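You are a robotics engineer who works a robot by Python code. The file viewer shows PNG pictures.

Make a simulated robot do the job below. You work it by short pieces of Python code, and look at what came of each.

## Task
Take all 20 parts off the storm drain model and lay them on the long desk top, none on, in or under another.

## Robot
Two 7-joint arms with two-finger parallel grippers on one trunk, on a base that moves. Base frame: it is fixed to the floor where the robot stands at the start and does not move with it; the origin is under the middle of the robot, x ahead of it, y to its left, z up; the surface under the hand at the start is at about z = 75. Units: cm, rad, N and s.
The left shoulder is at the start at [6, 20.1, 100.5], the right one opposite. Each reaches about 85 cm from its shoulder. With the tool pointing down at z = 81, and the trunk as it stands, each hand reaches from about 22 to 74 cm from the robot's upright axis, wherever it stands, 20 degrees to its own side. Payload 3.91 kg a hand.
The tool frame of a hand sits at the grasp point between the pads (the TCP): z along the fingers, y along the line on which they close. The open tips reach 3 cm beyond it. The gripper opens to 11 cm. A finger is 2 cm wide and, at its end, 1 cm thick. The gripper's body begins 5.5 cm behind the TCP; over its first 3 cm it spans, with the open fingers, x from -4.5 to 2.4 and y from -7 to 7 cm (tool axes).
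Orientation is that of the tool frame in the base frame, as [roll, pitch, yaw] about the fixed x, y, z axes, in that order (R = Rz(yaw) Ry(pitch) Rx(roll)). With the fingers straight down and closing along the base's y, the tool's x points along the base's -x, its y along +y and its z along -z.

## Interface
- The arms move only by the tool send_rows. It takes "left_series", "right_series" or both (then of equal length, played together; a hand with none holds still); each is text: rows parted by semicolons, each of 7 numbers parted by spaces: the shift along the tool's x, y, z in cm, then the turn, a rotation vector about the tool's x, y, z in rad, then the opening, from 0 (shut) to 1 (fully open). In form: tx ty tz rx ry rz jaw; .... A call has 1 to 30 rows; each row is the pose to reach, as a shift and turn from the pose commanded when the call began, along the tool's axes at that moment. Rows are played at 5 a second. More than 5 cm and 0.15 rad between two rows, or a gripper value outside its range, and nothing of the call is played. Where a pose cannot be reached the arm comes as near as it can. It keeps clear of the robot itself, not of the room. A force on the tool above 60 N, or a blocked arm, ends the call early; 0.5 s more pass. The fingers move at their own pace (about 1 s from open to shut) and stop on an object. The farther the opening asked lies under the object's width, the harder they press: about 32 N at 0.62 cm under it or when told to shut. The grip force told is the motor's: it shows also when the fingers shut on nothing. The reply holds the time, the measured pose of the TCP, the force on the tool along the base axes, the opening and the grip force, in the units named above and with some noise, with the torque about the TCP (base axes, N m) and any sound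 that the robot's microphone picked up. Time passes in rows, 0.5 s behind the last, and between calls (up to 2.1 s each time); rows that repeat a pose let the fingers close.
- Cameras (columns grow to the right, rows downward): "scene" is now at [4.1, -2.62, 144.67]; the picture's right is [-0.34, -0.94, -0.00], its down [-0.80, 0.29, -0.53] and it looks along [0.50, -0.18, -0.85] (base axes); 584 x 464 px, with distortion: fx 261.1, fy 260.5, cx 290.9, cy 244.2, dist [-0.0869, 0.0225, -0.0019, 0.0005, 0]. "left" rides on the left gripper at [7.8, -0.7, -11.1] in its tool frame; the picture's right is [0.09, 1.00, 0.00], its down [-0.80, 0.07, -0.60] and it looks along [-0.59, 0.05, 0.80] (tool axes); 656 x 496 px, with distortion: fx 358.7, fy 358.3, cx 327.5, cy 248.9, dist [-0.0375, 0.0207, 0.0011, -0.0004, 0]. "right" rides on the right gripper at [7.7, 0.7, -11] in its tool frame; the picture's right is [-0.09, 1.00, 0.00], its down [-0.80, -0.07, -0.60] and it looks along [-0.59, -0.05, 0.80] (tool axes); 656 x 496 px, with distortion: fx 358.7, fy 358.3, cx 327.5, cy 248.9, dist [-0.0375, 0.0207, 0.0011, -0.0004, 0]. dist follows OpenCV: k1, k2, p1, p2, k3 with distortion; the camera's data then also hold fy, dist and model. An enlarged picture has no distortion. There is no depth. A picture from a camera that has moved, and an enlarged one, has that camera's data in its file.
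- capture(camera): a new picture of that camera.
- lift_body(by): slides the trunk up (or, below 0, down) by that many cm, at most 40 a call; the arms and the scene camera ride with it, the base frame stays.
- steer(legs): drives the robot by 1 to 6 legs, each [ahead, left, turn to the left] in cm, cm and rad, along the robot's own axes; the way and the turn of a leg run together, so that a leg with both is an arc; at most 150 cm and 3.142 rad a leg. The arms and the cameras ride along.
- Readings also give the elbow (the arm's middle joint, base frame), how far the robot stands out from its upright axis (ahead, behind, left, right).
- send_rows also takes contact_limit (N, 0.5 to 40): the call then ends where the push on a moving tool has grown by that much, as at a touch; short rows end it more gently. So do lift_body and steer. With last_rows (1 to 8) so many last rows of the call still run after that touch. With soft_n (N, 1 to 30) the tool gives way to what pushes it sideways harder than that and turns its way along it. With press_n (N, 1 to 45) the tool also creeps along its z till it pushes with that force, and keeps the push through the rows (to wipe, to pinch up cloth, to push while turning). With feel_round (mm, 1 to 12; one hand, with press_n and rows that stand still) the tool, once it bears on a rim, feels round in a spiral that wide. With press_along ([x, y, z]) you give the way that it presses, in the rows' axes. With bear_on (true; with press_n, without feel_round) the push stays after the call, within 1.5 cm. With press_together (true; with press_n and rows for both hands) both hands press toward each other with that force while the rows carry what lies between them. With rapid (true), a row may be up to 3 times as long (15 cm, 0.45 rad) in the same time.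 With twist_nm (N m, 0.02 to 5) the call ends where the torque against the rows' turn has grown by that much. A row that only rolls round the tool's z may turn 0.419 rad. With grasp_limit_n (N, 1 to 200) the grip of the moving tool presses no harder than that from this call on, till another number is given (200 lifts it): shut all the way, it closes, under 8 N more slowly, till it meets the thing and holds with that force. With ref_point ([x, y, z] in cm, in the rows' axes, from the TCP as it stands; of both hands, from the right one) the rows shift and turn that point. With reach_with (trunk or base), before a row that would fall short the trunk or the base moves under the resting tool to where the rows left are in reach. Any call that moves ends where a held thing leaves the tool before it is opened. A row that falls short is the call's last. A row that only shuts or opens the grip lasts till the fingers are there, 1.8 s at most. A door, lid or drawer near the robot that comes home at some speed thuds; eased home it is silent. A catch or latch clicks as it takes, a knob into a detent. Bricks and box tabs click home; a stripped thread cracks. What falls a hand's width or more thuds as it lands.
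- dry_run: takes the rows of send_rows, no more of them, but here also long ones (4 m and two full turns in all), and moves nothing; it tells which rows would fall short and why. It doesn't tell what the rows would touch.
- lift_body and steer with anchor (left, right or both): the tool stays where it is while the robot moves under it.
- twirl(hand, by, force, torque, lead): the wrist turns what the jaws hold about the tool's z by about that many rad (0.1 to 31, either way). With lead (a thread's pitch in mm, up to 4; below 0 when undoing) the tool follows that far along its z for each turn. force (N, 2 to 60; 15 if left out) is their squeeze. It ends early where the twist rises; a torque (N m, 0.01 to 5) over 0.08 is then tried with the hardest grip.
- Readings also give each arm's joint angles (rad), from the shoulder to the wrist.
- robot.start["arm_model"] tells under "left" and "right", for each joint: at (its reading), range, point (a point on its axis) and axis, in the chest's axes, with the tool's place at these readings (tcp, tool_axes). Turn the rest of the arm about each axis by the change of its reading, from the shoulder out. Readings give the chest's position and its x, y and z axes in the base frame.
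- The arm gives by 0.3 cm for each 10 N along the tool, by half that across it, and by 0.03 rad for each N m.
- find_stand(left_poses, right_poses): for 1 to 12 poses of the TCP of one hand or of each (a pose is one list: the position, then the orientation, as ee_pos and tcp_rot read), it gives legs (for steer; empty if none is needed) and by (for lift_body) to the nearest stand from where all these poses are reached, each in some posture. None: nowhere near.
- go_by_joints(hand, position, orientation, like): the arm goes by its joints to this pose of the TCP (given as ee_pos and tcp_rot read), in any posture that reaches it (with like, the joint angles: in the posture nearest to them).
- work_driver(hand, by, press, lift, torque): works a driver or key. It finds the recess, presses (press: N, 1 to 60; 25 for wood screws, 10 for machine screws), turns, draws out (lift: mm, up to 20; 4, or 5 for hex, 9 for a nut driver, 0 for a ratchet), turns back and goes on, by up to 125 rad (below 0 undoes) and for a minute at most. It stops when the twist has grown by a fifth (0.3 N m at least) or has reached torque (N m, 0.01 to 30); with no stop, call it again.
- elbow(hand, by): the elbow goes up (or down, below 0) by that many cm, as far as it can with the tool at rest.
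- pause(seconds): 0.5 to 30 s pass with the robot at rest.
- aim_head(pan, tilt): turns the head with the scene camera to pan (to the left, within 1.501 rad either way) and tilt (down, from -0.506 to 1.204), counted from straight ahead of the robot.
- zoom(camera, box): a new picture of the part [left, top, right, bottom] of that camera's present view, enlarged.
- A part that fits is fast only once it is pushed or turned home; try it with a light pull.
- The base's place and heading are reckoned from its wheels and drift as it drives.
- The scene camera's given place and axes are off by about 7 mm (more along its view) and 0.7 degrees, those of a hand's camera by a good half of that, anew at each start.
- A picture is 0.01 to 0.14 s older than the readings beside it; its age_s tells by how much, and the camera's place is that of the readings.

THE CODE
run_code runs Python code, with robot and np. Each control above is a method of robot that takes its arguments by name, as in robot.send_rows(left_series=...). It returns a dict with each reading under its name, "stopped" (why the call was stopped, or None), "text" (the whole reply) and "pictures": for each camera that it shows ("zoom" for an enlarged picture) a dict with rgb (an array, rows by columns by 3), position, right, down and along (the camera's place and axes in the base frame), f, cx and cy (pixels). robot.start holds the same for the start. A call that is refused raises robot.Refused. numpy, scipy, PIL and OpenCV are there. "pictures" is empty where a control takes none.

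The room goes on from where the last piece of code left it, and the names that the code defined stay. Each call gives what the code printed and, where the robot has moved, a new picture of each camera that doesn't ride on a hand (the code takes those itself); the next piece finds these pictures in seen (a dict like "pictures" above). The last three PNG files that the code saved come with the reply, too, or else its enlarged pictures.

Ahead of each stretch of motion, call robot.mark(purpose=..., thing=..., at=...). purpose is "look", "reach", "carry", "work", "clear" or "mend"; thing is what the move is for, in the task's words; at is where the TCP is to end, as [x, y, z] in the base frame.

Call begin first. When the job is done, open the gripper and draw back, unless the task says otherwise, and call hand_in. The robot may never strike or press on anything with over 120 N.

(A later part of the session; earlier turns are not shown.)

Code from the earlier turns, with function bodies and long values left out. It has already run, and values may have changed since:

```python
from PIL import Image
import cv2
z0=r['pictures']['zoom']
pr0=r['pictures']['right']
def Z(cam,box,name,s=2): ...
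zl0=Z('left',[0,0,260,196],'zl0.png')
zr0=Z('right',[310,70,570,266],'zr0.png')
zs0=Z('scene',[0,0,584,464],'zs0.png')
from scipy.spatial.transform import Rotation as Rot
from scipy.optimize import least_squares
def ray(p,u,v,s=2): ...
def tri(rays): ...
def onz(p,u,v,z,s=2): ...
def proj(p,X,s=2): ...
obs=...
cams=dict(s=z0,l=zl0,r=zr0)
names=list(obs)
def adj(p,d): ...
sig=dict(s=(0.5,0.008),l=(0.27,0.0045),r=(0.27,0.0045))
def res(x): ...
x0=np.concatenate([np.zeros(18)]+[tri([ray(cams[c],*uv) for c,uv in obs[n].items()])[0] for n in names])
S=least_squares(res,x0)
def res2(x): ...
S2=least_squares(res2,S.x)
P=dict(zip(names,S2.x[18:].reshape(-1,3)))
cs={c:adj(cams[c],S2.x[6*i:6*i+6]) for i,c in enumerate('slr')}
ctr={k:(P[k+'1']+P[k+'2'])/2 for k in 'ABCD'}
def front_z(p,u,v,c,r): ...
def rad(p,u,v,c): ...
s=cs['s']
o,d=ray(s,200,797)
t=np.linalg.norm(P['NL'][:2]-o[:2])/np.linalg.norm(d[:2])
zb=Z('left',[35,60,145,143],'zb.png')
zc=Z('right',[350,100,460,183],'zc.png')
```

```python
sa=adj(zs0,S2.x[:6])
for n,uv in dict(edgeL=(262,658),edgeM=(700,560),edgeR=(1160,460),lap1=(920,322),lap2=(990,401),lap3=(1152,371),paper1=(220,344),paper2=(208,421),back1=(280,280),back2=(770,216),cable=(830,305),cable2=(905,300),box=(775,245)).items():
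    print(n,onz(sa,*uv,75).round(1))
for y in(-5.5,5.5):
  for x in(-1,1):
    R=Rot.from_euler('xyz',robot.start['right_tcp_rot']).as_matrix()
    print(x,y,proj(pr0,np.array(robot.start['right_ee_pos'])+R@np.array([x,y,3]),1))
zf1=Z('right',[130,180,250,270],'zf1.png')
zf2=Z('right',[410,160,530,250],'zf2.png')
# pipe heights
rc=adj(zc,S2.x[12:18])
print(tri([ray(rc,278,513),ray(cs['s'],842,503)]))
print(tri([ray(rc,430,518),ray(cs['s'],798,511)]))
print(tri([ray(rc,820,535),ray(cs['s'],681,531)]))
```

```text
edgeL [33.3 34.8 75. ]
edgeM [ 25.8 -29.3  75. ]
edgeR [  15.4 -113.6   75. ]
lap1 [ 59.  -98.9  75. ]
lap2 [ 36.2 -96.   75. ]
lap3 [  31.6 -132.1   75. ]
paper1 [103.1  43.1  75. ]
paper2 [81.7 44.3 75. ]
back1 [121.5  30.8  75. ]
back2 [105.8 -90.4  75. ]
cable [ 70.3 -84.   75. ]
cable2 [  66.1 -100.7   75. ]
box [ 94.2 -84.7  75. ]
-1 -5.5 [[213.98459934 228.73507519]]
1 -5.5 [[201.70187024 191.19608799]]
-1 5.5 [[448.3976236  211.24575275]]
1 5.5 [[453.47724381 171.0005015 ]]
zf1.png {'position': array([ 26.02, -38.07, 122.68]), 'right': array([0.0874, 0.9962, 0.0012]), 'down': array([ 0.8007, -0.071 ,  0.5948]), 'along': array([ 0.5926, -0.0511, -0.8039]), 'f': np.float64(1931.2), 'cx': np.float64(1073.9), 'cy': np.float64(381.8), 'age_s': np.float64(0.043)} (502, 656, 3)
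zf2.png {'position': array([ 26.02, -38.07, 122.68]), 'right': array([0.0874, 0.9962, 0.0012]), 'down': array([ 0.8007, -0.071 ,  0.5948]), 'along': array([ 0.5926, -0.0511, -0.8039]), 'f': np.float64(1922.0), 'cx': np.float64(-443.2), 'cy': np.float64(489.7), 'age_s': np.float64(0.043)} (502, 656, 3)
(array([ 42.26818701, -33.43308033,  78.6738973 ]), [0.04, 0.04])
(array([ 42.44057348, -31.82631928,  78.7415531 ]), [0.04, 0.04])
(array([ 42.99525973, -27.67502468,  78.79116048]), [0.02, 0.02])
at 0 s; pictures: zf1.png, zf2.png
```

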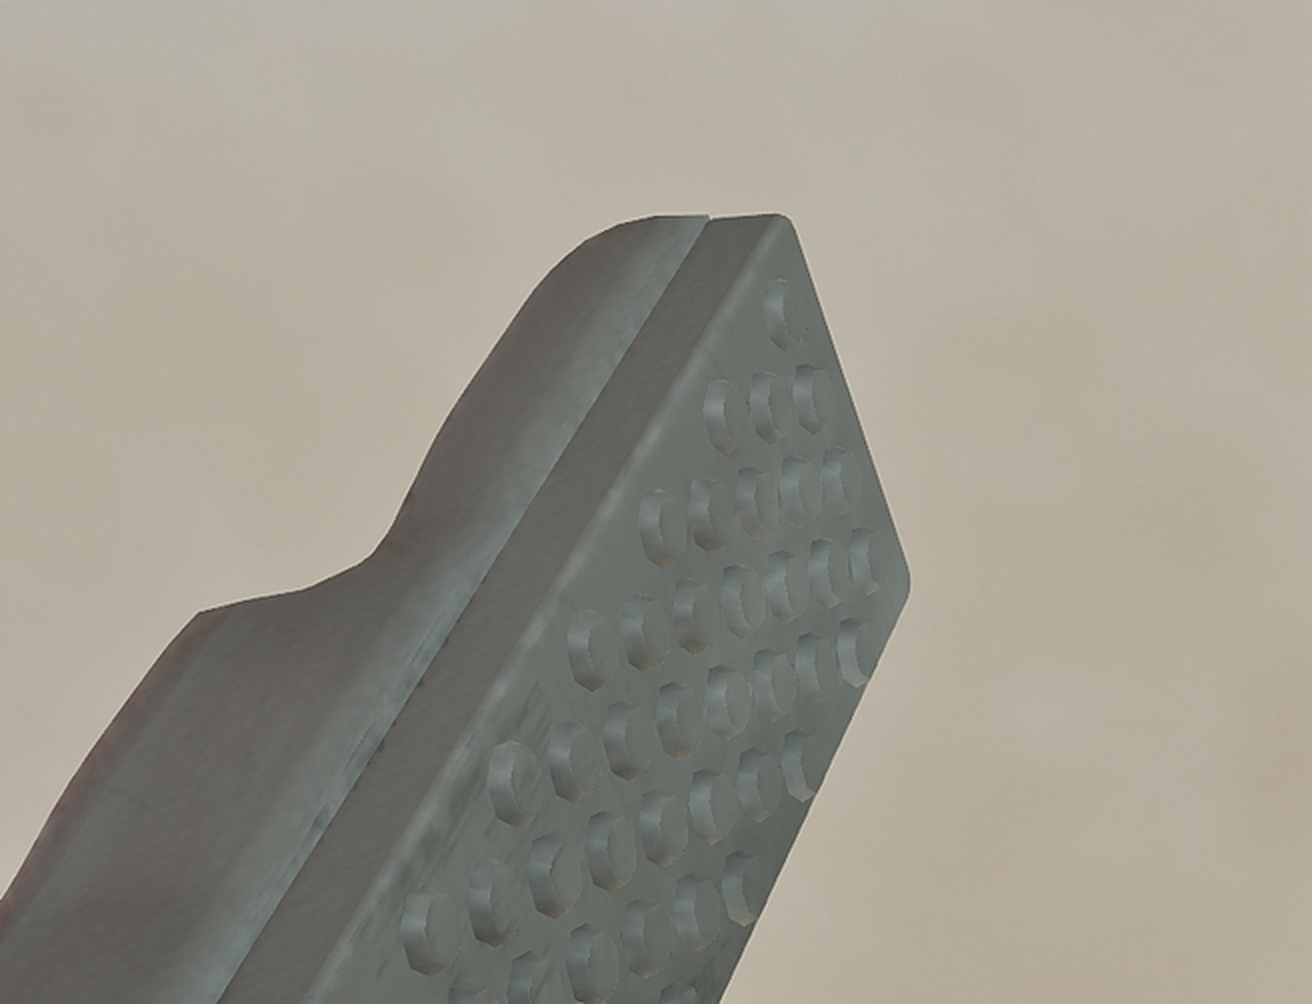

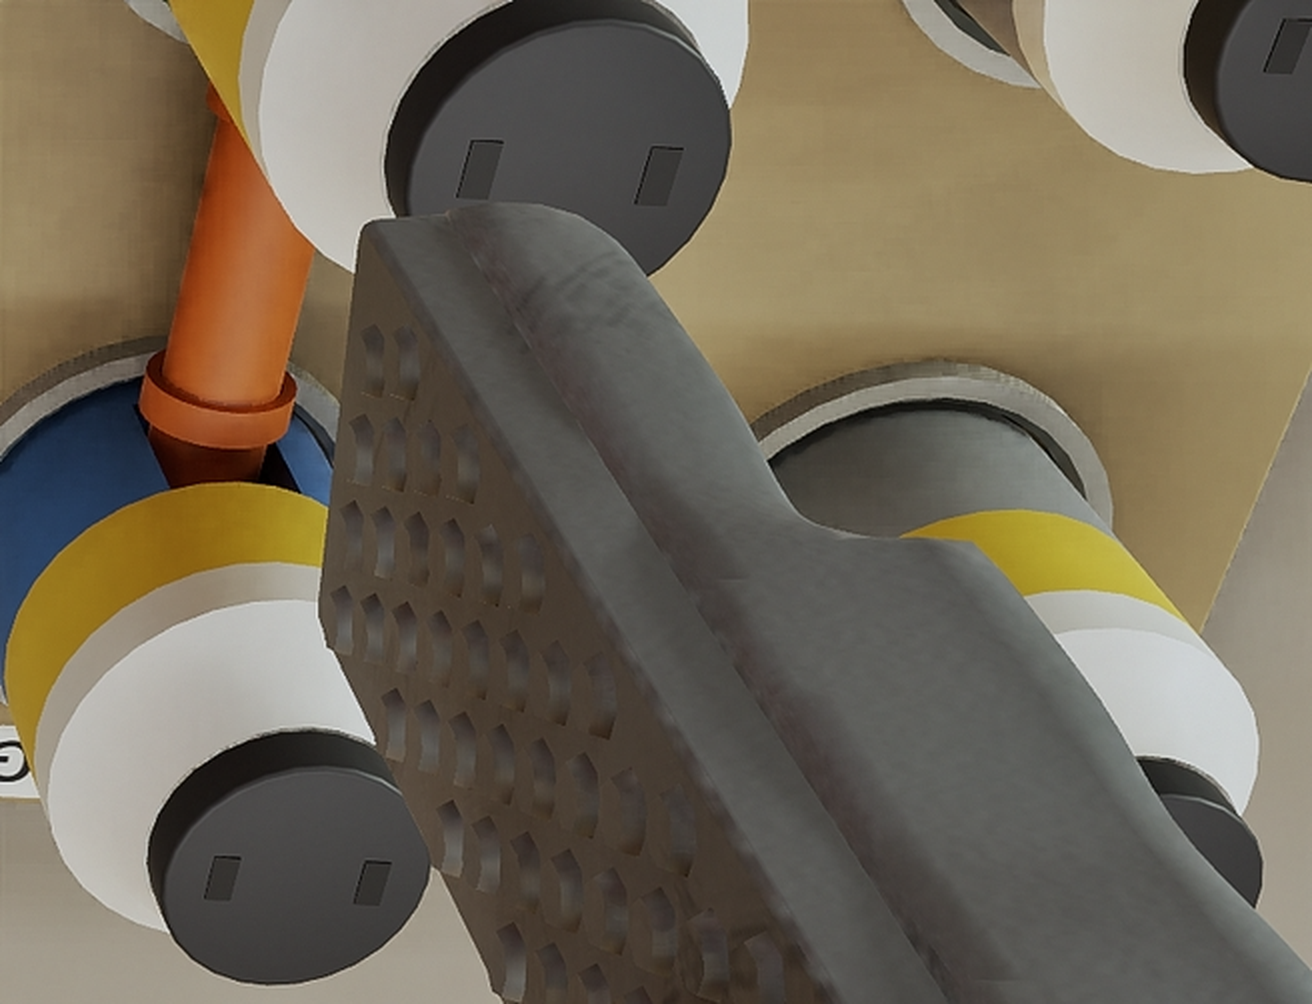

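```python
R0=np.diag([-1.,1,-1])
def Ryaw(a): return Rot.from_euler('z',a).as_matrix()@R0
cmd={'left':dict(p=np.array([49.43,-0.92,109.81]),R=Rot.from_euler('xyz',[3.1405,-0.001,-3.1413]).as_matrix(),w=11.),
     'right':dict(p=np.array([33.78,-38.76,111.58]),R=Rot.from_euler('xyz',[3.1408,-0.0005,3.1416]).as_matrix(),w=11.)}
hist=[]
def smooth(pts,rad):
    pts=[np.array(p,float) for p in pts]; out=[pts[0]]
    for i in range(1,len(pts)-1):
        a,b,c=pts[i-1],pts[i],pts[i+1]; ri,ro=rad[i-1]
        la,lc=np.linalg.norm(a-b),np.linalg.norm(c-b)
        ri=min(ri,la*(1 if i==1 else .5)); ro=min(ro,lc*(1 if i==len(pts)-2 else .5))
        p0=b+(a-b)/la*ri; p2=b+(c-b)/lc*ro
        for t in np.linspace(0,1,15): out.append((1-t)**2*p0+2*t*(1-t)*b+t*t*p2)
    out.append(pts[-1]); out=np.array(out)
    s=np.r_[0,np.cumsum(np.linalg.norm(np.diff(out,axis=0),axis=1))]
    return out,s
def plan(h,pts,rad=(),yaw=None,w=None,vmax=4.2,nmin=3,span=(0.05,0.8)):
    c=cmd[h]; path,s=smooth([c['p']]+list(pts),rad); L=s[-1]
    R1=c['R'] if yaw is None else Ryaw(yaw); w1=c['w'] if w is None else w
    rv=Rot.from_matrix(c['R'].T@R1).as_rotvec(); ang=np.linalg.norm(rv)
    for n in range(nmin,29):
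        k=np.arange(n); v=np.minimum(np.minimum(0.6+1.0*k,0.35+0.45*k[::-1]+0.17*k[::-1]**2),vmax)
        if v.sum()<L: continue
        f=np.cumsum(v)/v.sum()
        t=np.clip(((k+1)/n-span[0])/(span[1]-span[0]),0,1); g=0.7*t+0.3*(3*t*t-2*t**3)
        if np.max(np.diff(np.r_[0,g]))*ang<0.145: break
    return [(np.array([np.interp(fi*L,s,path[:,j]) for j in range(3)]), c['R']@Rot.from_rotvec(rv*gi).as_matrix(), c['w']+(w1-c['w'])*gi) for fi,gi in zip(f,g)]
def rows(h,poses):
    c=cmd[h]
    return '; '.join(' '.join('%.4f'%v for v in np.r_[c['R'].T@(p-c['p']),Rot.from_matrix(c['R'].T@R).as_rotvec(),np.clip(w/11,0,1)]) for p,R,w in poses)
def play(h,poses,**kw):
    r=robot.send_rows(**{h+'_series':rows(h,poses)},**kw)
    p,R,w=poses[-1]; cmd[h]=dict(p=np.array(p),R=R,w=w)
    m=np.array(r[h+'_ee_pos']); Rm=Rot.from_euler('xyz',r[h+'_tcp_rot']).as_matrix()
    er=Rot.from_matrix(Rm@R.T).as_rotvec()
    hist.append((h,p,m,er))
    print(h,len(poses),'rows t',r['clock'],'pos',m,'err',(m-p).round(2),er.round(3),'F',r[h+'_contact_force'],'w',r[h+'_grip_width'],'g',r[h+'_grasp_force'],'stop',r['stopped'],[l for l in r['text'].split('\n') if 'sound' in l.lower() or 'heard' in l.lower()])
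    globals()['last']=r
    if r['stopped']: raise RuntimeError(r['text'])
    return r
YB=np.arctan2(*((ctr['A']-ctr['C']+ctr['B']-ctr['D'])[[1,0]])); print(YB)
tg=np.r_[ctr['D'][:2],87.3+3+3.0]
ps=plan('right',[tg+[0,0,5],tg],[(8,4)],yaw=YB,w=5.2)
print(robot.dry_run(right_series=rows('right',ps))['text'])
robot.mark(purpose='reach',thing='cover of the two-ring shaft',at=list(map(float,tg)))
r=play('right',ps); print(r['text'], r['pictures'].keys())
pr1=robot.capture(camera='right')['pictures']['right']; Image.fromarray(pr1['rgb']).resize((1312,992),Image.LANCZOS).save('r1.png'); print(pr1['position'])
zr1=Z('right',[230,90,530,316],'zr1.png')
```

```text
-0.1255919411839215
every row is in reach
right 11 rows t 3.3 pos [ 43.46 -24.74  93.24] err [-0.01  0.06 -0.06] [ 0.001  0.004 -0.001] F [-0.7, 0.0, 0.0] w 5.2 g 0.0 stop None []
clock: 3.3
left_ee_pos: [49.39, -0.96, 109.79]
left_tcp_rot: [3.139, -0.002, -3.141]
left_contact_force: [-0.5, -0.2, -0.3]
left_ft_torque: [-0.01, -0.02, -0.04]
left_grip_width: 11.02
left_grasp_force: 0.1
left_joint angles: [-0.691, 0.705, -0.166, 1.031, -0.19, 1.6, 0.567]
left_elbow: [22.8, 15.92, 129.53]
right_ee_pos: [43.46, -24.74, 93.24]
right_tcp_rot: [3.141, -0.004, 3.015]
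right_contact_force: [-0.7, 0.0, 0.0]
right_ft_torque: [0.0, 0.01, 0.01]
right_grip_width: 5.2
right_grasp_force: 0.0
right_joint angles: [0.072, 0.354, 0.101, 1.822, -0.457, 1.026, 0.401]
right_elbow: [17.7, -31.63, 129.98]
right joints allow a turn about the tool's z of: [2.793, -4.014]
trunk travel left (down, up): [-44.9, 14.1]
robot x, y, heading: [-0.09, -0.2, 0.0]
stands out: [54.6, 28.7, 29.8, 38.6]
chest position: [0.13, 0.05, 100.57]
chest axes: [[1.0, 0.0, -0.0019], [0.0, 1.0, 0.0007], [0.0019, -0.0007, 1.0]]
head pan, tilt: [-0.347, 1.014] dict_keys([])
[ 35.89 -23.03 104.36]
zr1.png {'position': array([ 35.89, -23.03, 104.36]), 'right': array([ 0.2122,  0.9772, -0.0048]), 'down': array([ 0.7883, -0.1682,  0.5919]), 'along': array([ 0.5776, -0.1294, -0.806 ]), 'f': np.float64(773.6), 'cx': np.float64(212.1), 'cy': np.float64(352.1), 'age_s': np.float64(0.039)} (502, 656, 3)
at 3 s; pictures: scene, r1.png, zr1.png
```

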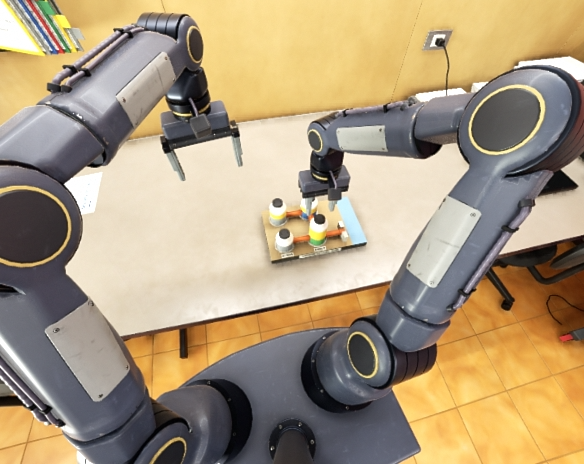

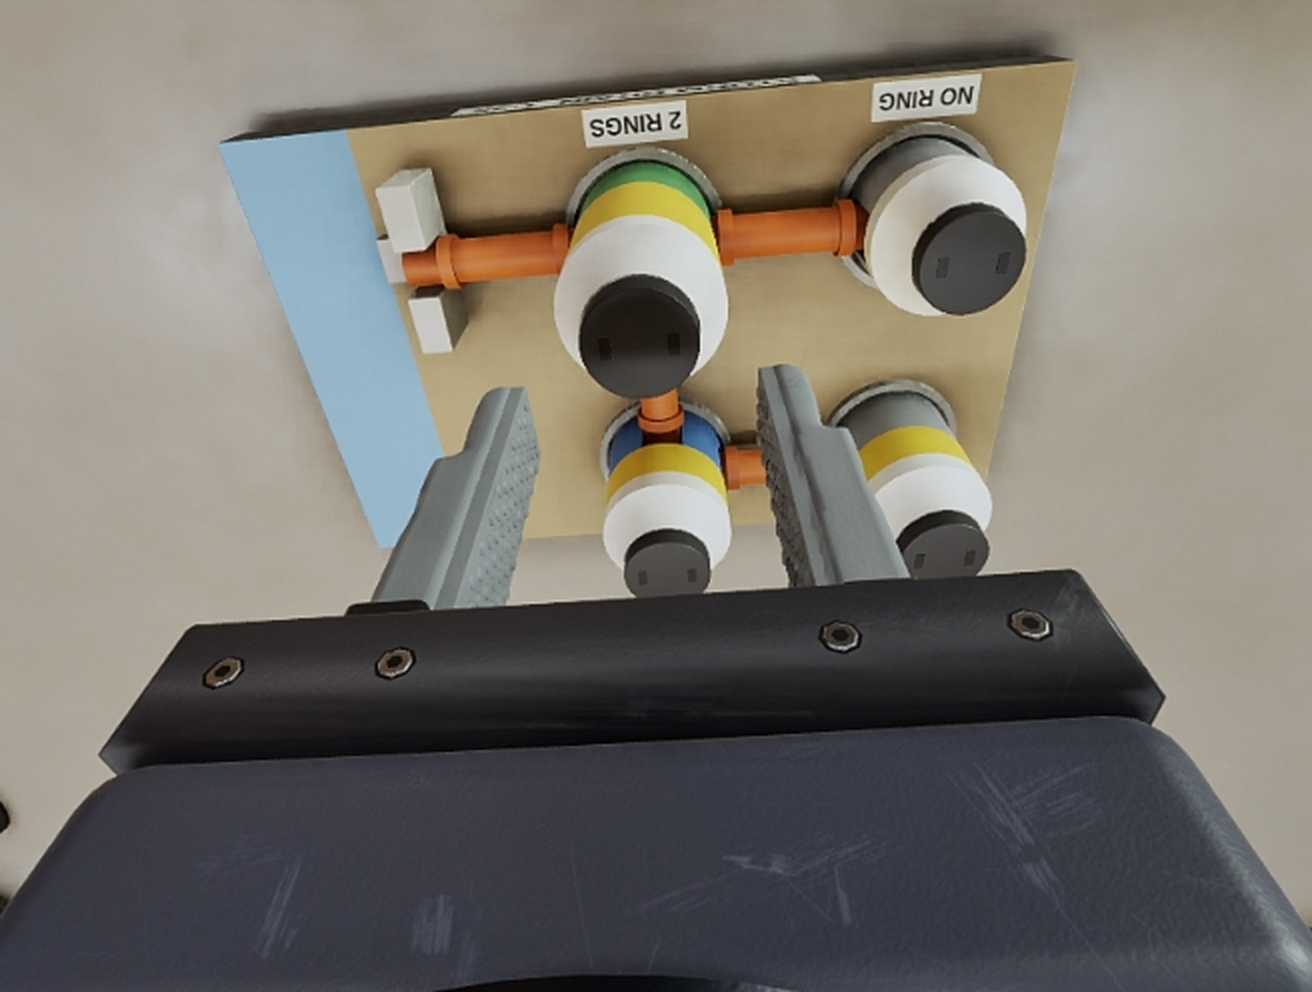

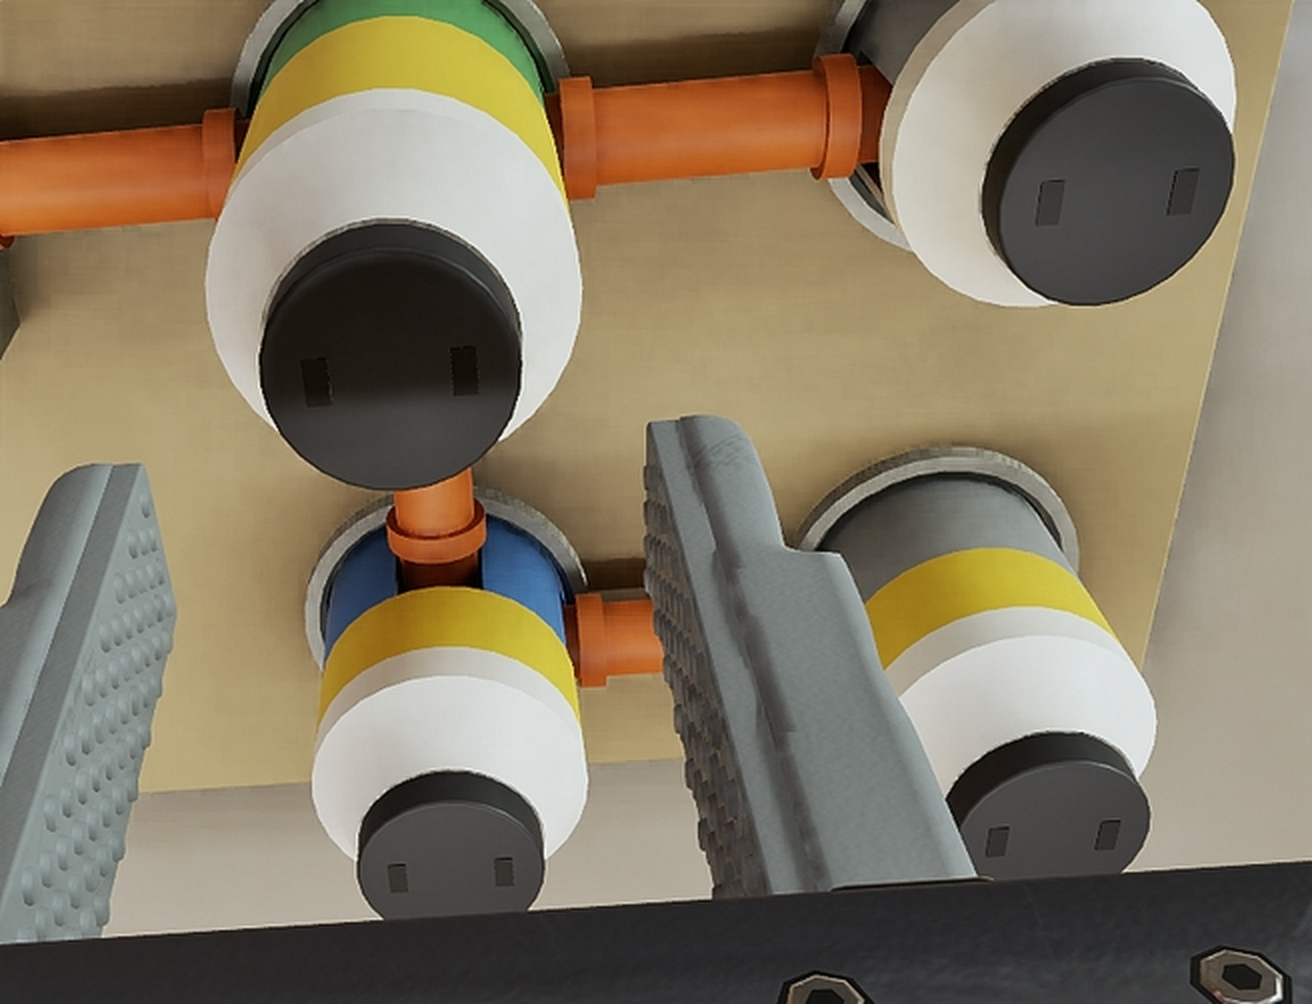

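```python
views=[('s',z0,{n:o['s'] for n,o in obs.items()}),('l',zl0,{n:o['l'] for n,o in obs.items() if 'l' in o}),('r',zr0,{n:o['r'] for n,o in obs.items() if 'r' in o}),
('r',zf2,dict(D1=(660,176),D2=(480,169),B1=(372,882),B2=(222,878))),
('l',zb,dict(B1=(473,665),B2=(238,617))),
('r',zr1,dict(D1=(465,371),D2=(316,382),C1=(1183,192),C2=(1050,203),B1=(504,872),B2=(398,878),A1=(1108,835),A2=(997,841))),
('r',pr1,dict(NR=(220,143),NL=(1075,59),bN=(345,129),FR=(377,548)))]
def adjc(p,d):
    M=np.stack([p['right'],p['down'],p['along']],1); M2=M@Rot.from_rotvec(d[3:]).as_matrix(); q=dict(p)
    q['position']=p['position']+M@d[:3]; q['right'],q['down'],q['along']=M2.T; return q
def pose(r,h): return np.array(r[h+'_ee_pos']),Rot.from_euler('xyz',r[h+'_tcp_rot']).as_matrix()
p1,Rm1=pose(last,'right'); print('cam in tool',Rm1.T@(zr1['position']-p1))
Mt={'r':Rm1.T@np.stack([zr1[k] for k in('right','down','along')],1)}; Ct={'r':np.array([7.7,0.7,-11.05]),'l':np.array([7.77,-0.69,-11.08])}
Mt['l']=pose(robot.start,'left')[1].T@np.stack([zl0[k] for k in('right','down','along')],1)
def intool(p,c):
    q=dict(p); q['position']=Ct[c]; q['right'],q['down'],q['along']=Mt[c].T; return q
fing=[('r',zf1,(1,-5.51),(790,212)),('r',zf1,(-1,-5.51),(912,585)),('r',zf2,(1,5.51),(360,222)),('r',zf2,(-1,5.51),(317,618)),
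('r',zr1,(1,-2.6),(141,462)),('r',zr1,(-1,-2.6),(177,610)),('r',zr1,(1,2.6),(648,422)),('r',zr1,(-1,2.6),(644,578))]
def BA(usef=True,grid=False):
    def f(x):
        out=[]; D={c:x[6*i:6*i+6] for i,c in enumerate('slr')}
        for c in 'slr': out+=list(D[c][:3]/sig[c][0])+list(D[c][3:]/sig[c][1])
        hw,dy,tz=x[18:21]; out+=[(hw-0.9)/0.1,(dy-0.03)/0.05,(tz-3)/0.08]
        P=dict(zip(names,x[21:].reshape(-1,3)))
        for c,p,o in views:
            q=adjc(p,D[c])
            for n,uv in o.items(): out+=list((proj(q,P[n])[0]-uv)/max(1.2,p['f']/700))
        if usef:
          for c,p,(sx,y),uv in fing:
            out+=list((proj(adjc(intool(p,c),D[c]),[sx*hw,y+np.sign(y)*dy,tz])[0]-uv)/(p['f']/300))
        zs=np.array([P[n][2] for n in names[8:]]); out+=list((zs-zs.mean())/0.02)
        if grid:
            c=[(P[k+'1']+P[k+'2'])/2 for k in 'ABCD']
            for i,j in((0,1),(0,2),(1,3),(2,3)): out.append((np.linalg.norm((c[i]-c[j])[:2])-10)/0.02)
        return np.array(out)
    s=least_squares(f,np.r_[np.zeros(18),0.9,0.03,3,S2.x[18:]])
    P=dict(zip(names,s.x[21:].reshape(-1,3))); c={k:(P[k+'1']+P[k+'2'])/2 for k in 'ABCD'}
    print('cost',round(s.cost,1),s.x[:18].reshape(3,6).round(3).tolist(),s.x[18:21].round(2)); print({k:v.round(2).tolist() for k,v in c.items()},'board',P['NL'][2].round(2),'grid',np.linalg.norm((c['A']-c['D'])[:2])/2**.5, np.linalg.norm(P['NL']-P['NR']),np.linalg.norm(P['FR']-P['NR']))
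    return s.x,c,P
for a in((False,False),(True,False),(True,True)): xb,cb,Pb=BA(*a)
zs1=Z('scene',[290,190,350,238],'zs1.png')
```

```text
cam in tool [  7.76973748   0.74713928 -11.088569  ]
cost 22.3 [[-0.196, -0.287, 0.581, -0.002, 0.003, -0.0], [-0.186, -0.487, 0.053, 0.003, -0.005, 0.002], [0.193, 0.031, -0.538, 0.007, -0.007, -0.0]] [0.9  0.03 3.  ]
{'A': [54.24, -16.48, 85.26], 'B': [52.95, -26.37, 85.31], 'C': [44.33, -15.17, 83.32], 'D': [43.08, -25.05, 87.33]} board 77.05 grid 9.951047107458768 29.787459546889696 18.902527419745784
cost 30.2 [[-0.383, -0.169, 0.159, -0.002, 0.003, 0.001], [0.106, -0.475, -0.272, 0.004, -0.005, 0.003], [0.417, -0.072, -0.924, 0.006, -0.007, 0.001]] [0.95 0.05 3.05]
{'A': [54.02, -16.18, 85.52], 'B': [52.73, -26.08, 85.54], 'C': [44.1, -14.86, 83.57], 'D': [42.84, -24.75, 87.56]} board 77.26 grid 9.957741529931909 29.826831307877303 18.920603732578403
cost 30.9 [[-0.393, -0.151, 0.097, -0.002, 0.003, 0.001], [0.157, -0.459, -0.264, 0.003, -0.006, 0.003], [0.422, -0.07, -0.929, 0.007, -0.007, 0.001]] [0.95 0.05 3.05]
{'A': [54.04, -16.17, 85.49], 'B': [52.75, -26.08, 85.52], 'C': [44.13, -14.85, 83.53], 'D': [42.84, -24.75, 87.56]} board 77.25 grid 9.977709100892286 29.845132210690906 18.932730989423852
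zs1.png {'position': array([  4.16,  -2.59, 144.67]), 'right': array([-0.3398, -0.9405,  0.    ]), 'down': array([-0.799 ,  0.2887, -0.5274]), 'along': array([ 0.496 , -0.1792, -0.8496]), 'f': np.float64(2487.9), 'cx': np.float64(12.9), 'cy': np.float64(520.9), 'age_s': np.float64(0.028)} (462, 584, 3)
at 3 s; pictures: zs1.png
```

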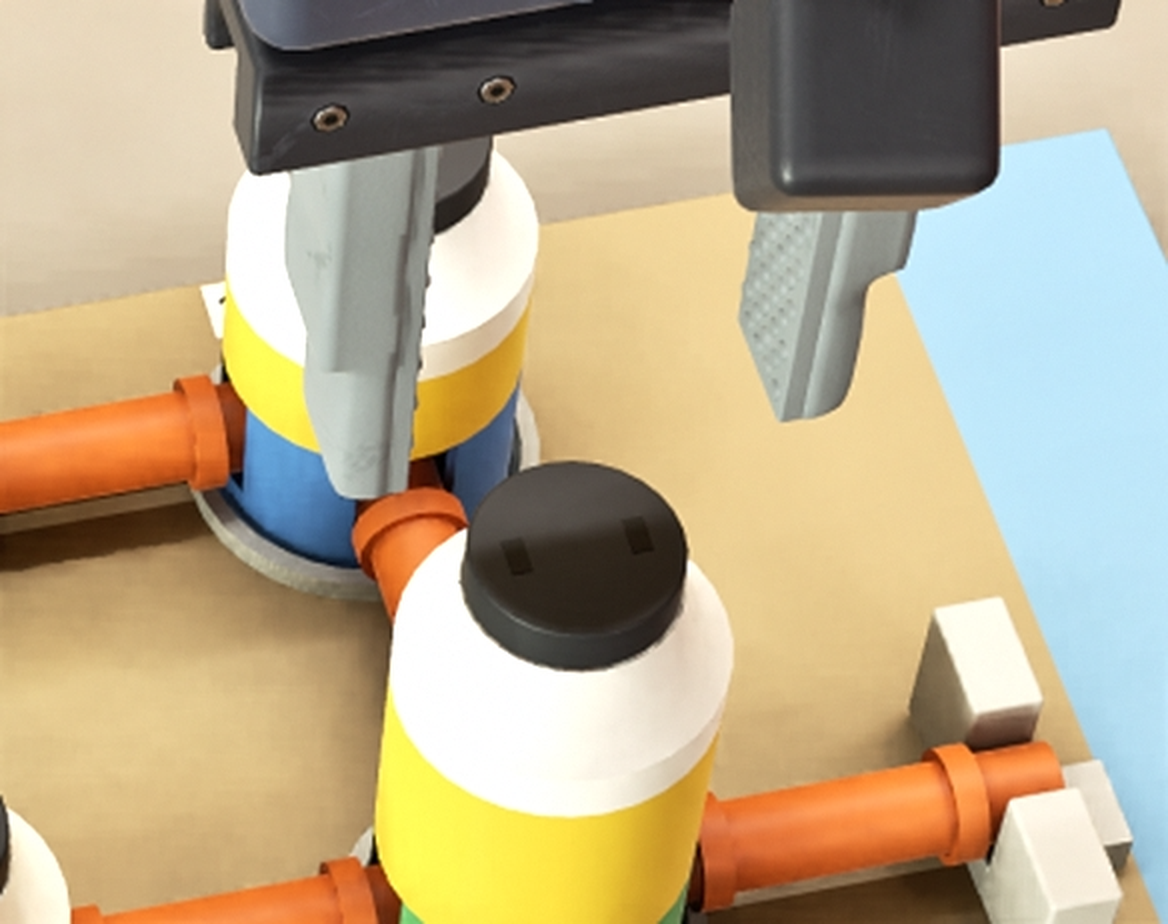

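```python
views.append(('s',zs1,dict(D1=(516,556),D2=(638,535),FR=(1104,129))))
fingw=[('s',zs1,p1,Rm1,(1,-2.6),(782,423)),('s',zs1,p1,Rm1,(-1,-2.6),(739,321)),('s',zs1,p1,Rm1,(1,2.6),(407,490))]
def adjf(p,d):
    q=adjc(p,d[:6]); q['f']=p['f']*(1+d[6])
    if 'fy' in p: q['fy']=p['fy']*(1+d[6])
    return q
def BA(stz=0.08,sf=0.003,grid=False,ss=1.3):
    def f(x,parts=False):
        out=[]; D={c:x[7*i:7*i+7] for i,c in enumerate('slr')}
        for c in 'slr': out+=list(D[c][:3]/sig[c][0]/ss)+list(D[c][3:6]/sig[c][1]/ss)+[D[c][6]/sf]
        hw,dy,tz=x[21:24]; out+=[(hw-0.95)/0.1,(dy-0.03)/0.05,(tz-3)/stz]
        P=dict(zip(names,x[24:].reshape(-1,3)))
        for c,p,o in views:
            q=adjf(p,D[c])
            for n,uv in o.items(): out+=list((proj(q,P[n])[0]-uv)/max(1.2,p['f']/700))
        for c,p,(sx,y),uv in fing:
            out+=list((proj(adjf(intool(p,c),D[c]),[sx*hw,y+np.sign(y)*dy,tz])[0]-uv)/(p['f']/300))
        for c,p,pp,RR,(sx,y),uv in fingw:
            out+=list((proj(adjf(p,D[c]),pp+RR@np.array([sx*hw,y+np.sign(y)*dy,tz]))[0]-uv)/3)
        zs=np.array([P[n][2] for n in names[8:]]); out+=list((zs-zs.mean())/0.02)
        if grid:
            c=[(P[k+'1']+P[k+'2'])/2 for k in 'ABCD']
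            for i,j in((0,1),(0,2),(1,3),(2,3)): out.append((np.linalg.norm((c[i]-c[j])[:2])-10)/0.02)
        return np.array(out)
    s=least_squares(f,np.r_[np.zeros(21),0.9,0.03,3,S2.x[18:]])
    P=dict(zip(names,s.x[24:].reshape(-1,3))); c={k:(P[k+'1']+P[k+'2'])/2 for k in 'ABCD'}
    print('cost',round(s.cost,1),s.x[:21].reshape(3,7).round(3).tolist(),s.x[21:24].round(2)); print('   ',{k:v.round(2).tolist() for k,v in c.items()},'board',P['NL'][2].round(2),'grid',(np.linalg.norm((c['A']-c['D'])[:2])/2**.5).round(3),'TCP z with tips at D top',(c['D'][2]+s.x[23]).round(2))
    return s.x,c,P
for a in((0.5,0.003),(0.5,0.02),(0.08,0.02),(0.08,0.003)): xb,cb,Pb=BA(*a)
zl1=Z('left',[0,0,200,152],'zl1.png')
```

```text
cost 26.5 [[-0.55, -0.247, 0.354, -0.005, 0.005, 0.0, -0.0], [0.127, -0.622, -0.109, 0.005, -0.005, 0.003, -0.001], [0.396, -0.247, -0.867, 0.007, -0.005, 0.001, 0.003]] [0.96 0.09 3.4 ]
    {'A': [53.94, -16.15, 85.32], 'B': [52.65, -26.04, 85.34], 'C': [44.03, -14.84, 83.38], 'D': [42.76, -24.72, 87.38]} board 77.08 grid 9.96 TCP z with tips at D top 90.78
cost 24.3 [[-0.313, -0.298, 0.278, -0.006, 0.002, -0.0, 0.004], [0.004, -0.669, -0.019, 0.005, -0.002, 0.004, -0.002], [0.333, -0.246, -0.971, 0.008, -0.002, 0.001, 0.012]] [0.96 0.08 3.43]
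    {'A': [53.92, -16.15, 85.29], 'B': [52.63, -26.01, 85.3], 'C': [44.02, -14.84, 83.36], 'D': [42.76, -24.72, 87.37]} board 77.07 grid 9.948 TCP z with tips at D top 90.81
cost 25.8 [[-0.343, -0.5, 0.203, -0.006, 0.002, -0.0, 0.001], [-0.019, -0.489, -0.164, 0.003, -0.001, 0.003, -0.008], [0.341, -0.023, -1.239, 0.008, -0.002, 0.001, 0.01]] [0.96 0.08 3.04]
    {'A': [53.92, -16.16, 85.67], 'B': [52.65, -26.02, 85.67], 'C': [44.04, -14.84, 83.73], 'D': [42.77, -24.72, 87.74]} board 77.45 grid 9.943 TCP z with tips at D top 90.78
cost 28.0 [[-0.548, -0.423, 0.132, -0.005, 0.005, -0.0, -0.0], [0.123, -0.455, -0.342, 0.004, -0.005, 0.002, -0.001], [0.393, -0.041, -1.124, 0.007, -0.005, 0.001, 0.003]] [0.96 0.08 3.05]
    {'A': [53.94, -16.16, 85.66], 'B': [52.66, -26.05, 85.68], 'C': [44.04, -14.84, 83.72], 'D': [42.78, -24.73, 87.72]} board 77.43 grid 9.954 TCP z with tips at D top 90.76
zl1.png {'position': array([ 41.63,  -1.57, 120.89]), 'right': array([-0.0885,  0.9961,  0.0019]), 'down': array([0.8026, 0.0701, 0.5924]), 'along': array([ 0.59  ,  0.054 , -0.8056]), 'f': np.float64(1150.4), 'cx': np.float64(1067.7), 'cy': np.float64(814.9), 'age_s': np.float64(0.046)} (502, 656, 3)
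at 3 s; pictures: zl1.png
```

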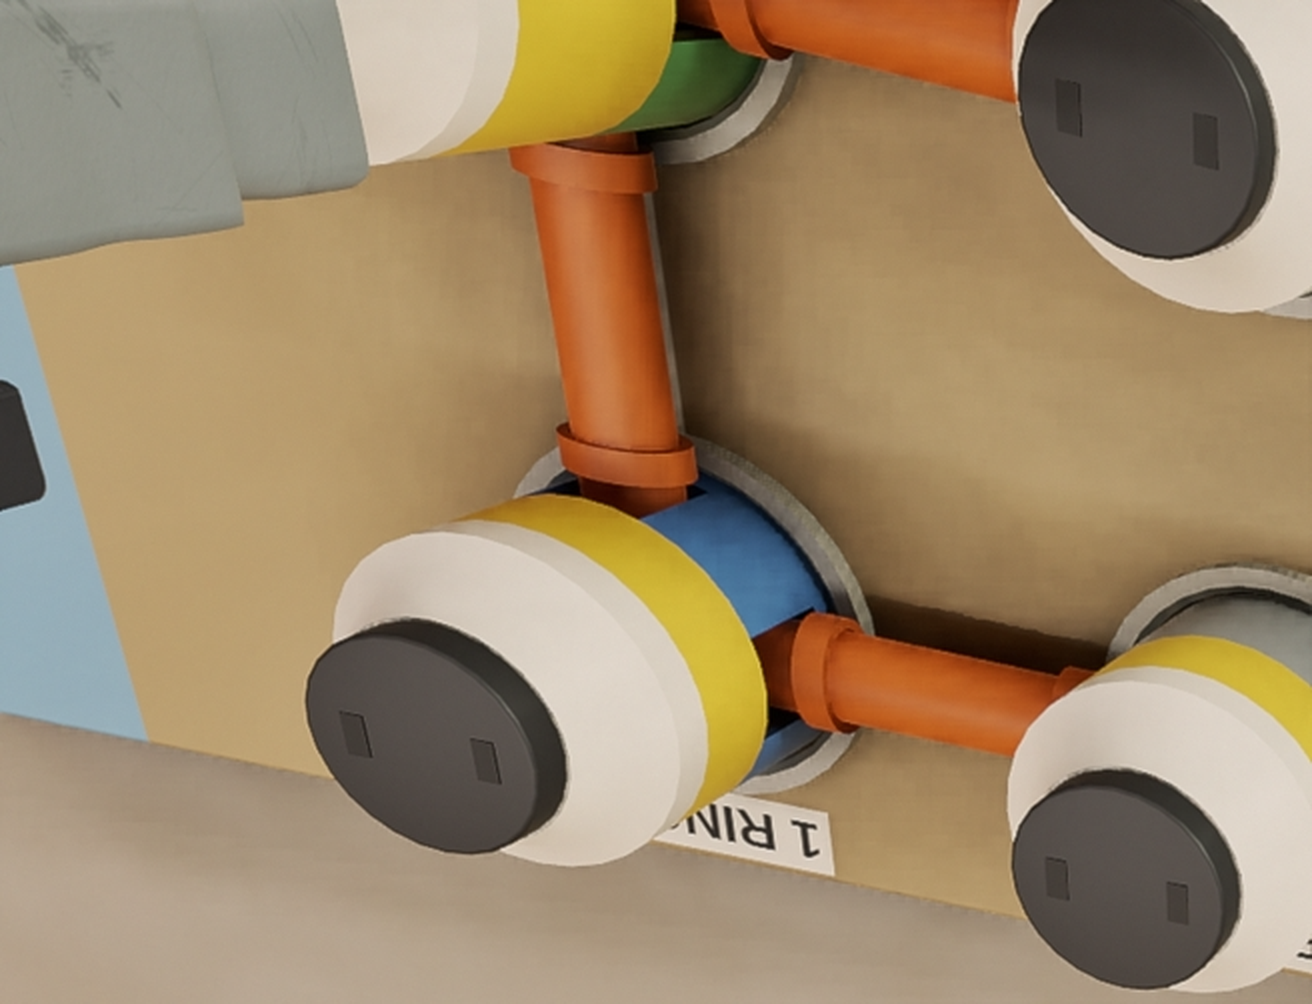

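```python
C={k:v[:2].copy() for k,v in cb.items()}
Dc={c:xb[7*i:7*i+7] for i,c in enumerate('slr')}
tg=np.r_[C['D'],90.22]
robot.mark(purpose='reach',thing='cover of the two-ring shaft',at=list(map(float,tg)))
r=play('right',plan('right',[tg+[0,0,1.5],tg],[(1,1)],w=4.4,nmin=4))
zr2=Z('right',[250,130,410,252],'zr2.png')
zs2=Z('scene',[295,195,345,235],'zs2.png')
```

```text
right 4 rows t 4.4 pos [ 42.87 -24.71  90.14] err [ 0.09  0.02 -0.08] [ 0.001  0.006 -0.001] F [0.3, -0.2, -0.5] w 4.41 g 0.1 stop None []
zr2.png {'position': array([ 35.18, -23.1 , 101.34]), 'right': array([ 0.2126,  0.9772, -0.0022]), 'down': array([ 0.789 , -0.1703,  0.5904]), 'along': array([ 0.5765, -0.1272, -0.8071]), 'f': np.float64(1461.5), 'cx': np.float64(317.6), 'cy': np.float64(488.7), 'age_s': np.float64(0.047)} (502, 656, 3)
zs2.png {'position': array([  4.17,  -2.59, 144.66]), 'right': array([-0.3398, -0.9405,  0.    ]), 'down': array([-0.7991,  0.2887, -0.5274]), 'along': array([ 0.496 , -0.1792, -0.8496]), 'f': np.float64(2988.8), 'cx': np.float64(-42.8), 'cy': np.float64(567.7), 'age_s': np.float64(0.036)} (462, 584, 3)
at 4 s; pictures: scene, zr2.png, zs2.png
```

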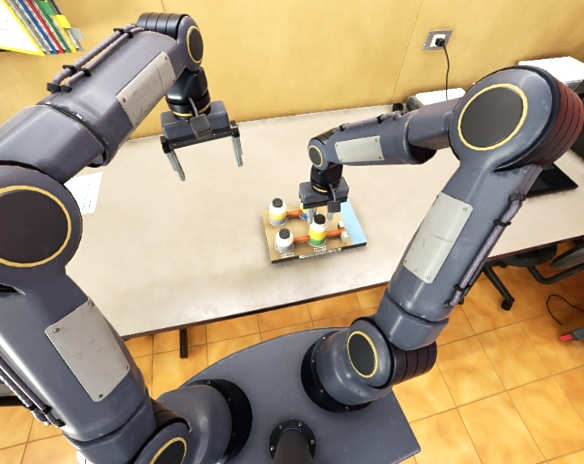

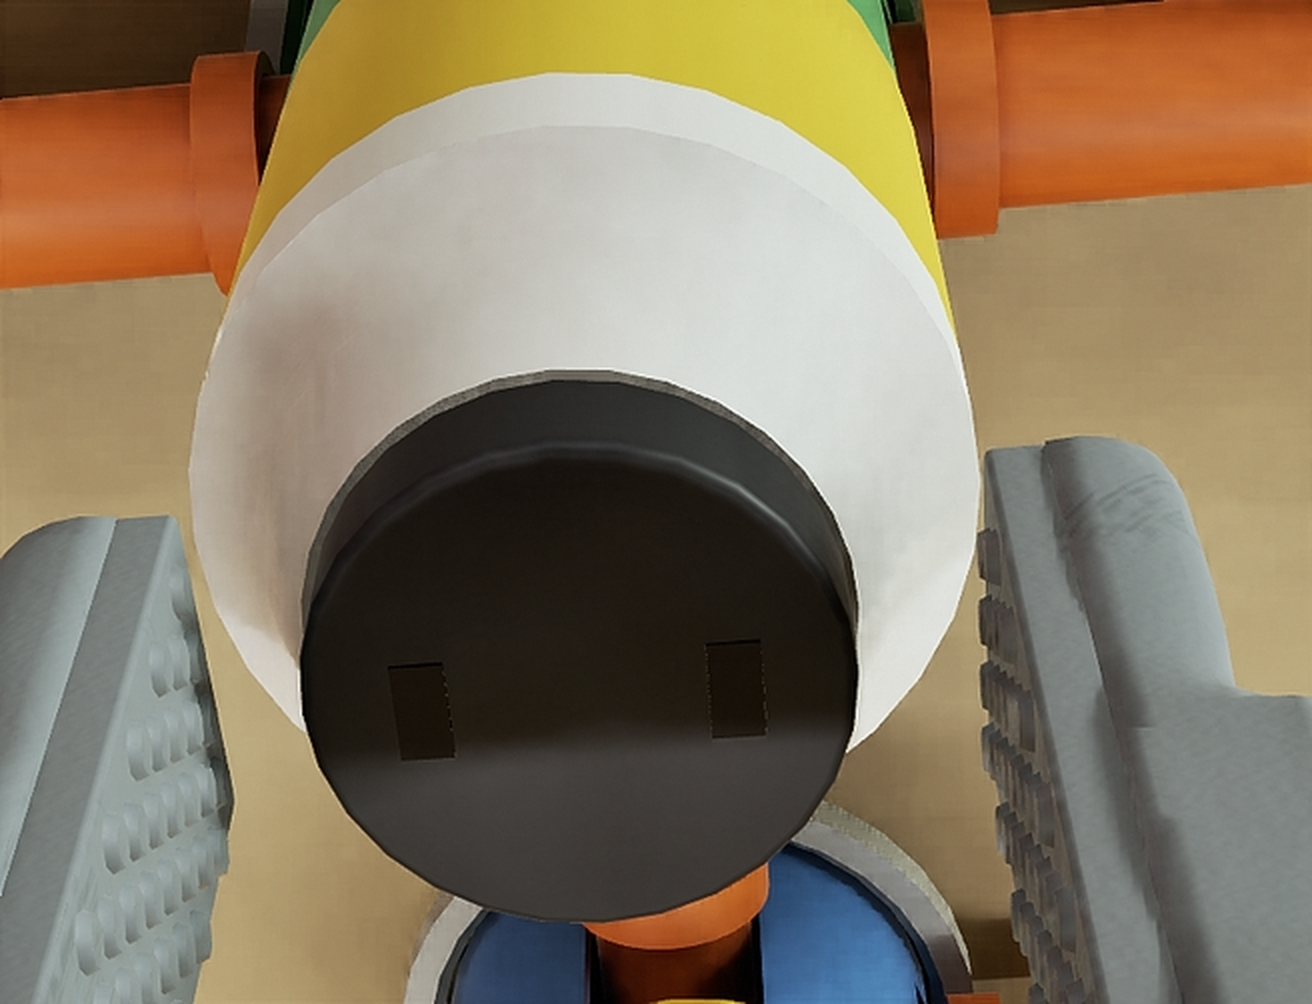

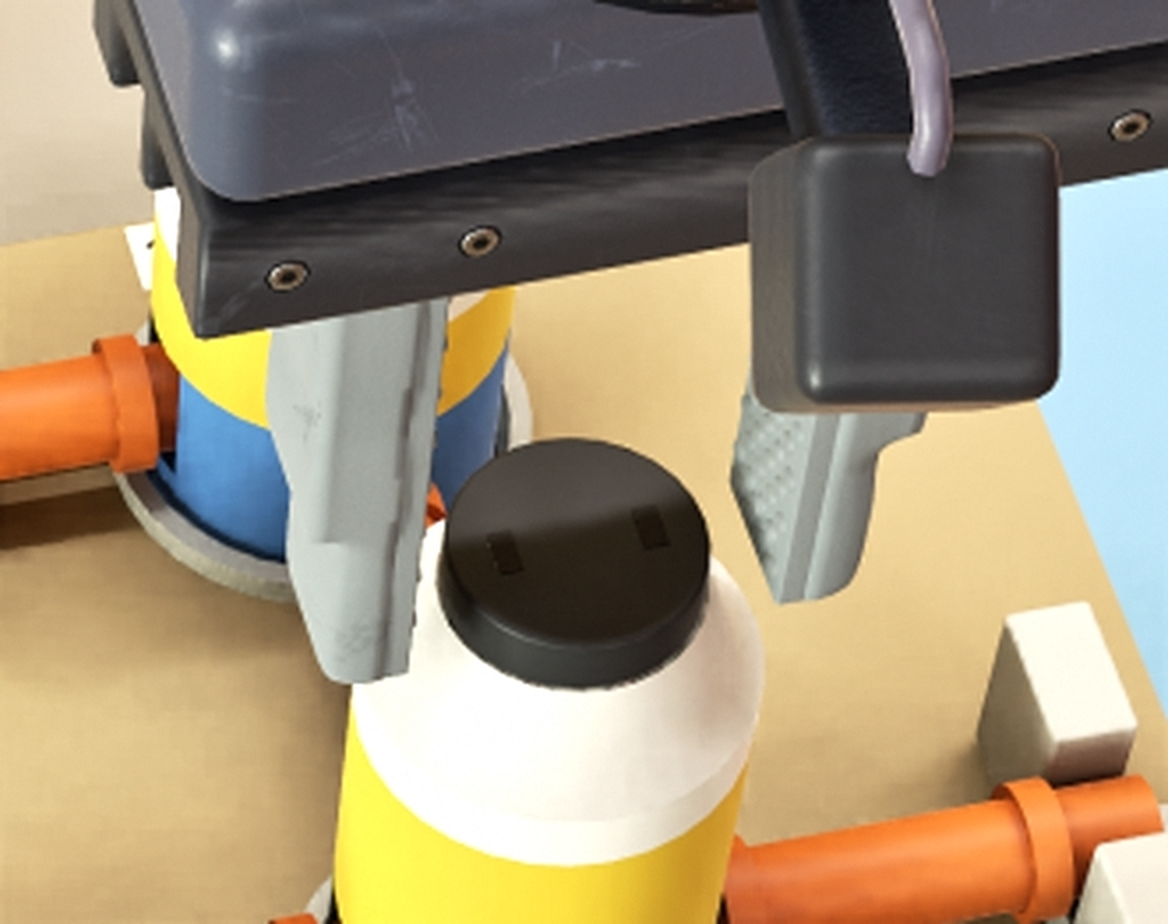

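```python
a=adjf(zr2,Dc['r']); b=adjf(zs2,Dc['s'])
T=[tri([ray(a,*u),ray(b,*v)]) for u,v in(((175,515),(780,604)),((235,808),(729,478)),((987,449),(408,674)),((737,690),(506,553)),((421,711),(651,527)))]
for t in T: print(t[0].round(2),t[1])
cD=(T[3][0]+T[4][0])/2; print(cD, (T[1][0]+T[2][0])/2)
print('cover r',rad(a,301,690,cD),rad(a,859,660,cD),'cone r',rad(a,217,340,cD),rad(a,960,360,cD),'ring r',rad(a,262,180,cD),rad(a,915,160,cD))
rcv=abs(rad(a,301,690,cD)-rad(a,859,660,cD))/2; rr=abs(rad(a,262,180,cD)-rad(a,915,160,cD))/2
print('cover top',front_z(a,585,447,cD,rcv),'bottom',front_z(a,585,380,cD,rcv),'cone sh',front_z(a,590,126,cD,rr),'cone bottom',front_z(a,590,73,cD,rr))
print('scene: cover top',front_z(b,575,645,cD,rcv),'bottom',front_z(b,572,688,cD,rcv),'cone bottom',front_z(b,555,865,cD,rr))
a1=adjf(zr1,Dc['r'])
print('D ring bottom',front_z(a1,400,17,cD,rr),'cone b',front_z(a1,398,89,cD,rr))
cB=cb['B']; print('B',cB,front_z(a1,445,587,cB,rr),front_z(a1,447,647,cB,rr),front_z(a1,447,676,cB,rr),front_z(a1,450,772,cB,rcv))
s0=adjf(z0,Dc['s']); r0=adjf(zr0,Dc['r']); l0=adjf(zl0,Dc['l'])
for cam,uv,n in((s0,(200,797),'NL'),(s0,(1033,631),'NR'),(r0,(1232,194),'NL'),(r0,(77,146),'NR'),(l0,(1205,757),'FL')):
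    o,d=ray(cam,*uv); t=(Pb[n][:2]-o[:2])@d[:2]/(d[:2]@d[:2]); print('board bottom',n,(o+t*d).round(2),Pb[n].round(2))
```

```text
[ 41.45 -26.88  87.13] [0.01, 0.01]
[ 43.6  -27.21  86.83] [0.0, 0.0]
[ 42.03 -22.29  87.11] [0.01, 0.01]
[ 43.01 -23.93  87.54] [0.02, 0.02]
[ 42.84 -25.77  87.42] [0.0, 0.0]
[ 42.92884424 -24.85100846  87.47656754] [ 42.81580323 -24.75069693  86.9705641 ]
cover r -1.5696073018934247 1.6449273897484842 cone r -2.5473014793384006 2.540788438010532 ring r -2.564904093644889 2.508175609325114
cover top 87.49842434879986 bottom 86.62527076802672 cone sh 85.07713216063212 cone bottom 84.1341521322958
scene: cover top 87.52283620514545 bottom 86.66014849628274 cone bottom 84.25926429058046
D ring bottom 79.72883025361097 cone b 83.89104659516705
B [ 52.65840908 -26.04636429  85.68201032] 80.523244741719 82.53444624409272 83.42668983473028 84.89904340341405
board bottom NL [40.17 -9.45 75.15] [40.17 -9.42 77.43]
board bottom NR [ 36.25 -39.02  75.49] [ 36.31 -38.96  77.42]
board bottom NL [40.17 -9.42 75.35] [40.17 -9.42 77.43]
board bottom NR [ 36.31 -39.01  75.28] [ 36.31 -38.96  77.42]
board bottom FL [ 58.84 -11.78  75.28] [ 58.85 -11.76  77.43]
at 4 s; pictures: none, as the robot has not moved
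```

```python
U=np.array([np.cos(YB),np.sin(YB)]); V=np.array([-np.sin(YB),np.cos(YB)]); O=C['D'].copy()
def uv(u,v): return O+u*U+v*V
def L(p): return [round(float(x),2) for x in p]
TB=80.48; TD=78.35   # TCP heights with the tips on the board / on the desk
def grip(h,lo,hi,n=12):
    c=cmd[h]; r=play(h,[(c['p'],c['R'],0.)],grasp_limit_n=n)
    assert lo<r[h+'_grip_width']<hi, 'unexpected width'
    return r
grip('right',2.7,3.3)
p=cmd['right']['p']; q=np.r_[uv(-6,-38),TD+0.2]
robot.mark(purpose='carry',thing='cover of the two-ring shaft',at=L(q))
ps=plan('right',[p+[0,0,3],q+[0,0,6],q+[0,0,1.2]],[(1.6,5),(8,4)])
r=play('right',ps)
zr3=Z('right',[250,130,410,252],'zr3.png')
print(proj(seen['scene'],q+[0,0,-2],1))
u_,v_=proj(seen['scene'],q+[0,0,-2],1)[0]
zs3=Z('scene',[int(u_-25),int(v_-20),int(u_+25),int(v_+20)],'zs3.png')
zs4=Z('scene',[250,175,380,278],'zs4.png')
```

```text
right 1 rows t 6.3 pos [ 42.83 -24.67  90.18] err [ 0.05  0.06 -0.04] [0.001 0.001 0.002] F [0.2, -0.4, 1.0] w 3.04 g 9.5 stop None []
right 16 rows t 10.0 pos [ 32.04 -61.71  79.66] err [-0.02 -0.03 -0.09] [-0.006 -0.     0.002] F [-0.2, -0.8, 0.1] w 3.04 g 9.9 stop None []
zr3.png {'position': array([ 24.26, -59.94,  90.68]), 'right': array([ 0.2091,  0.9779, -0.0049]), 'down': array([ 0.7872, -0.1653,  0.5942]), 'along': array([ 0.5802, -0.1281, -0.8043]), 'f': np.float64(1461.5), 'cx': np.float64(317.6), 'cy': np.float64(488.7), 'age_s': np.float64(0.022)} (502, 656, 3)
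[[433.61202719 233.45817896]]
zs3.png {'position': array([  4.14,  -2.72, 144.64]), 'right': array([-3.399e-01, -9.405e-01, -9.000e-04]), 'down': array([-0.799 ,  0.2892, -0.5273]), 'along': array([ 0.4962, -0.1785, -0.8497]), 'f': np.float64(2831.5), 'cx': np.float64(-1291.3), 'cy': np.float64(354.6), 'age_s': np.float64(0.045)} (462, 584, 3)
zs4.png {'position': array([  4.14,  -2.72, 144.64]), 'right': array([-3.399e-01, -9.405e-01, -9.000e-04]), 'down': array([-0.799 ,  0.2892, -0.5273]), 'along': array([ 0.4962, -0.1785, -0.8497]), 'f': np.float64(1152.8), 'cx': np.float64(183.2), 'cy': np.float64(310.3), 'age_s': np.float64(0.045)} (462, 584, 3)
at 10 s; pictures: scene, zr3.png, zs3.png, zs4.png
```

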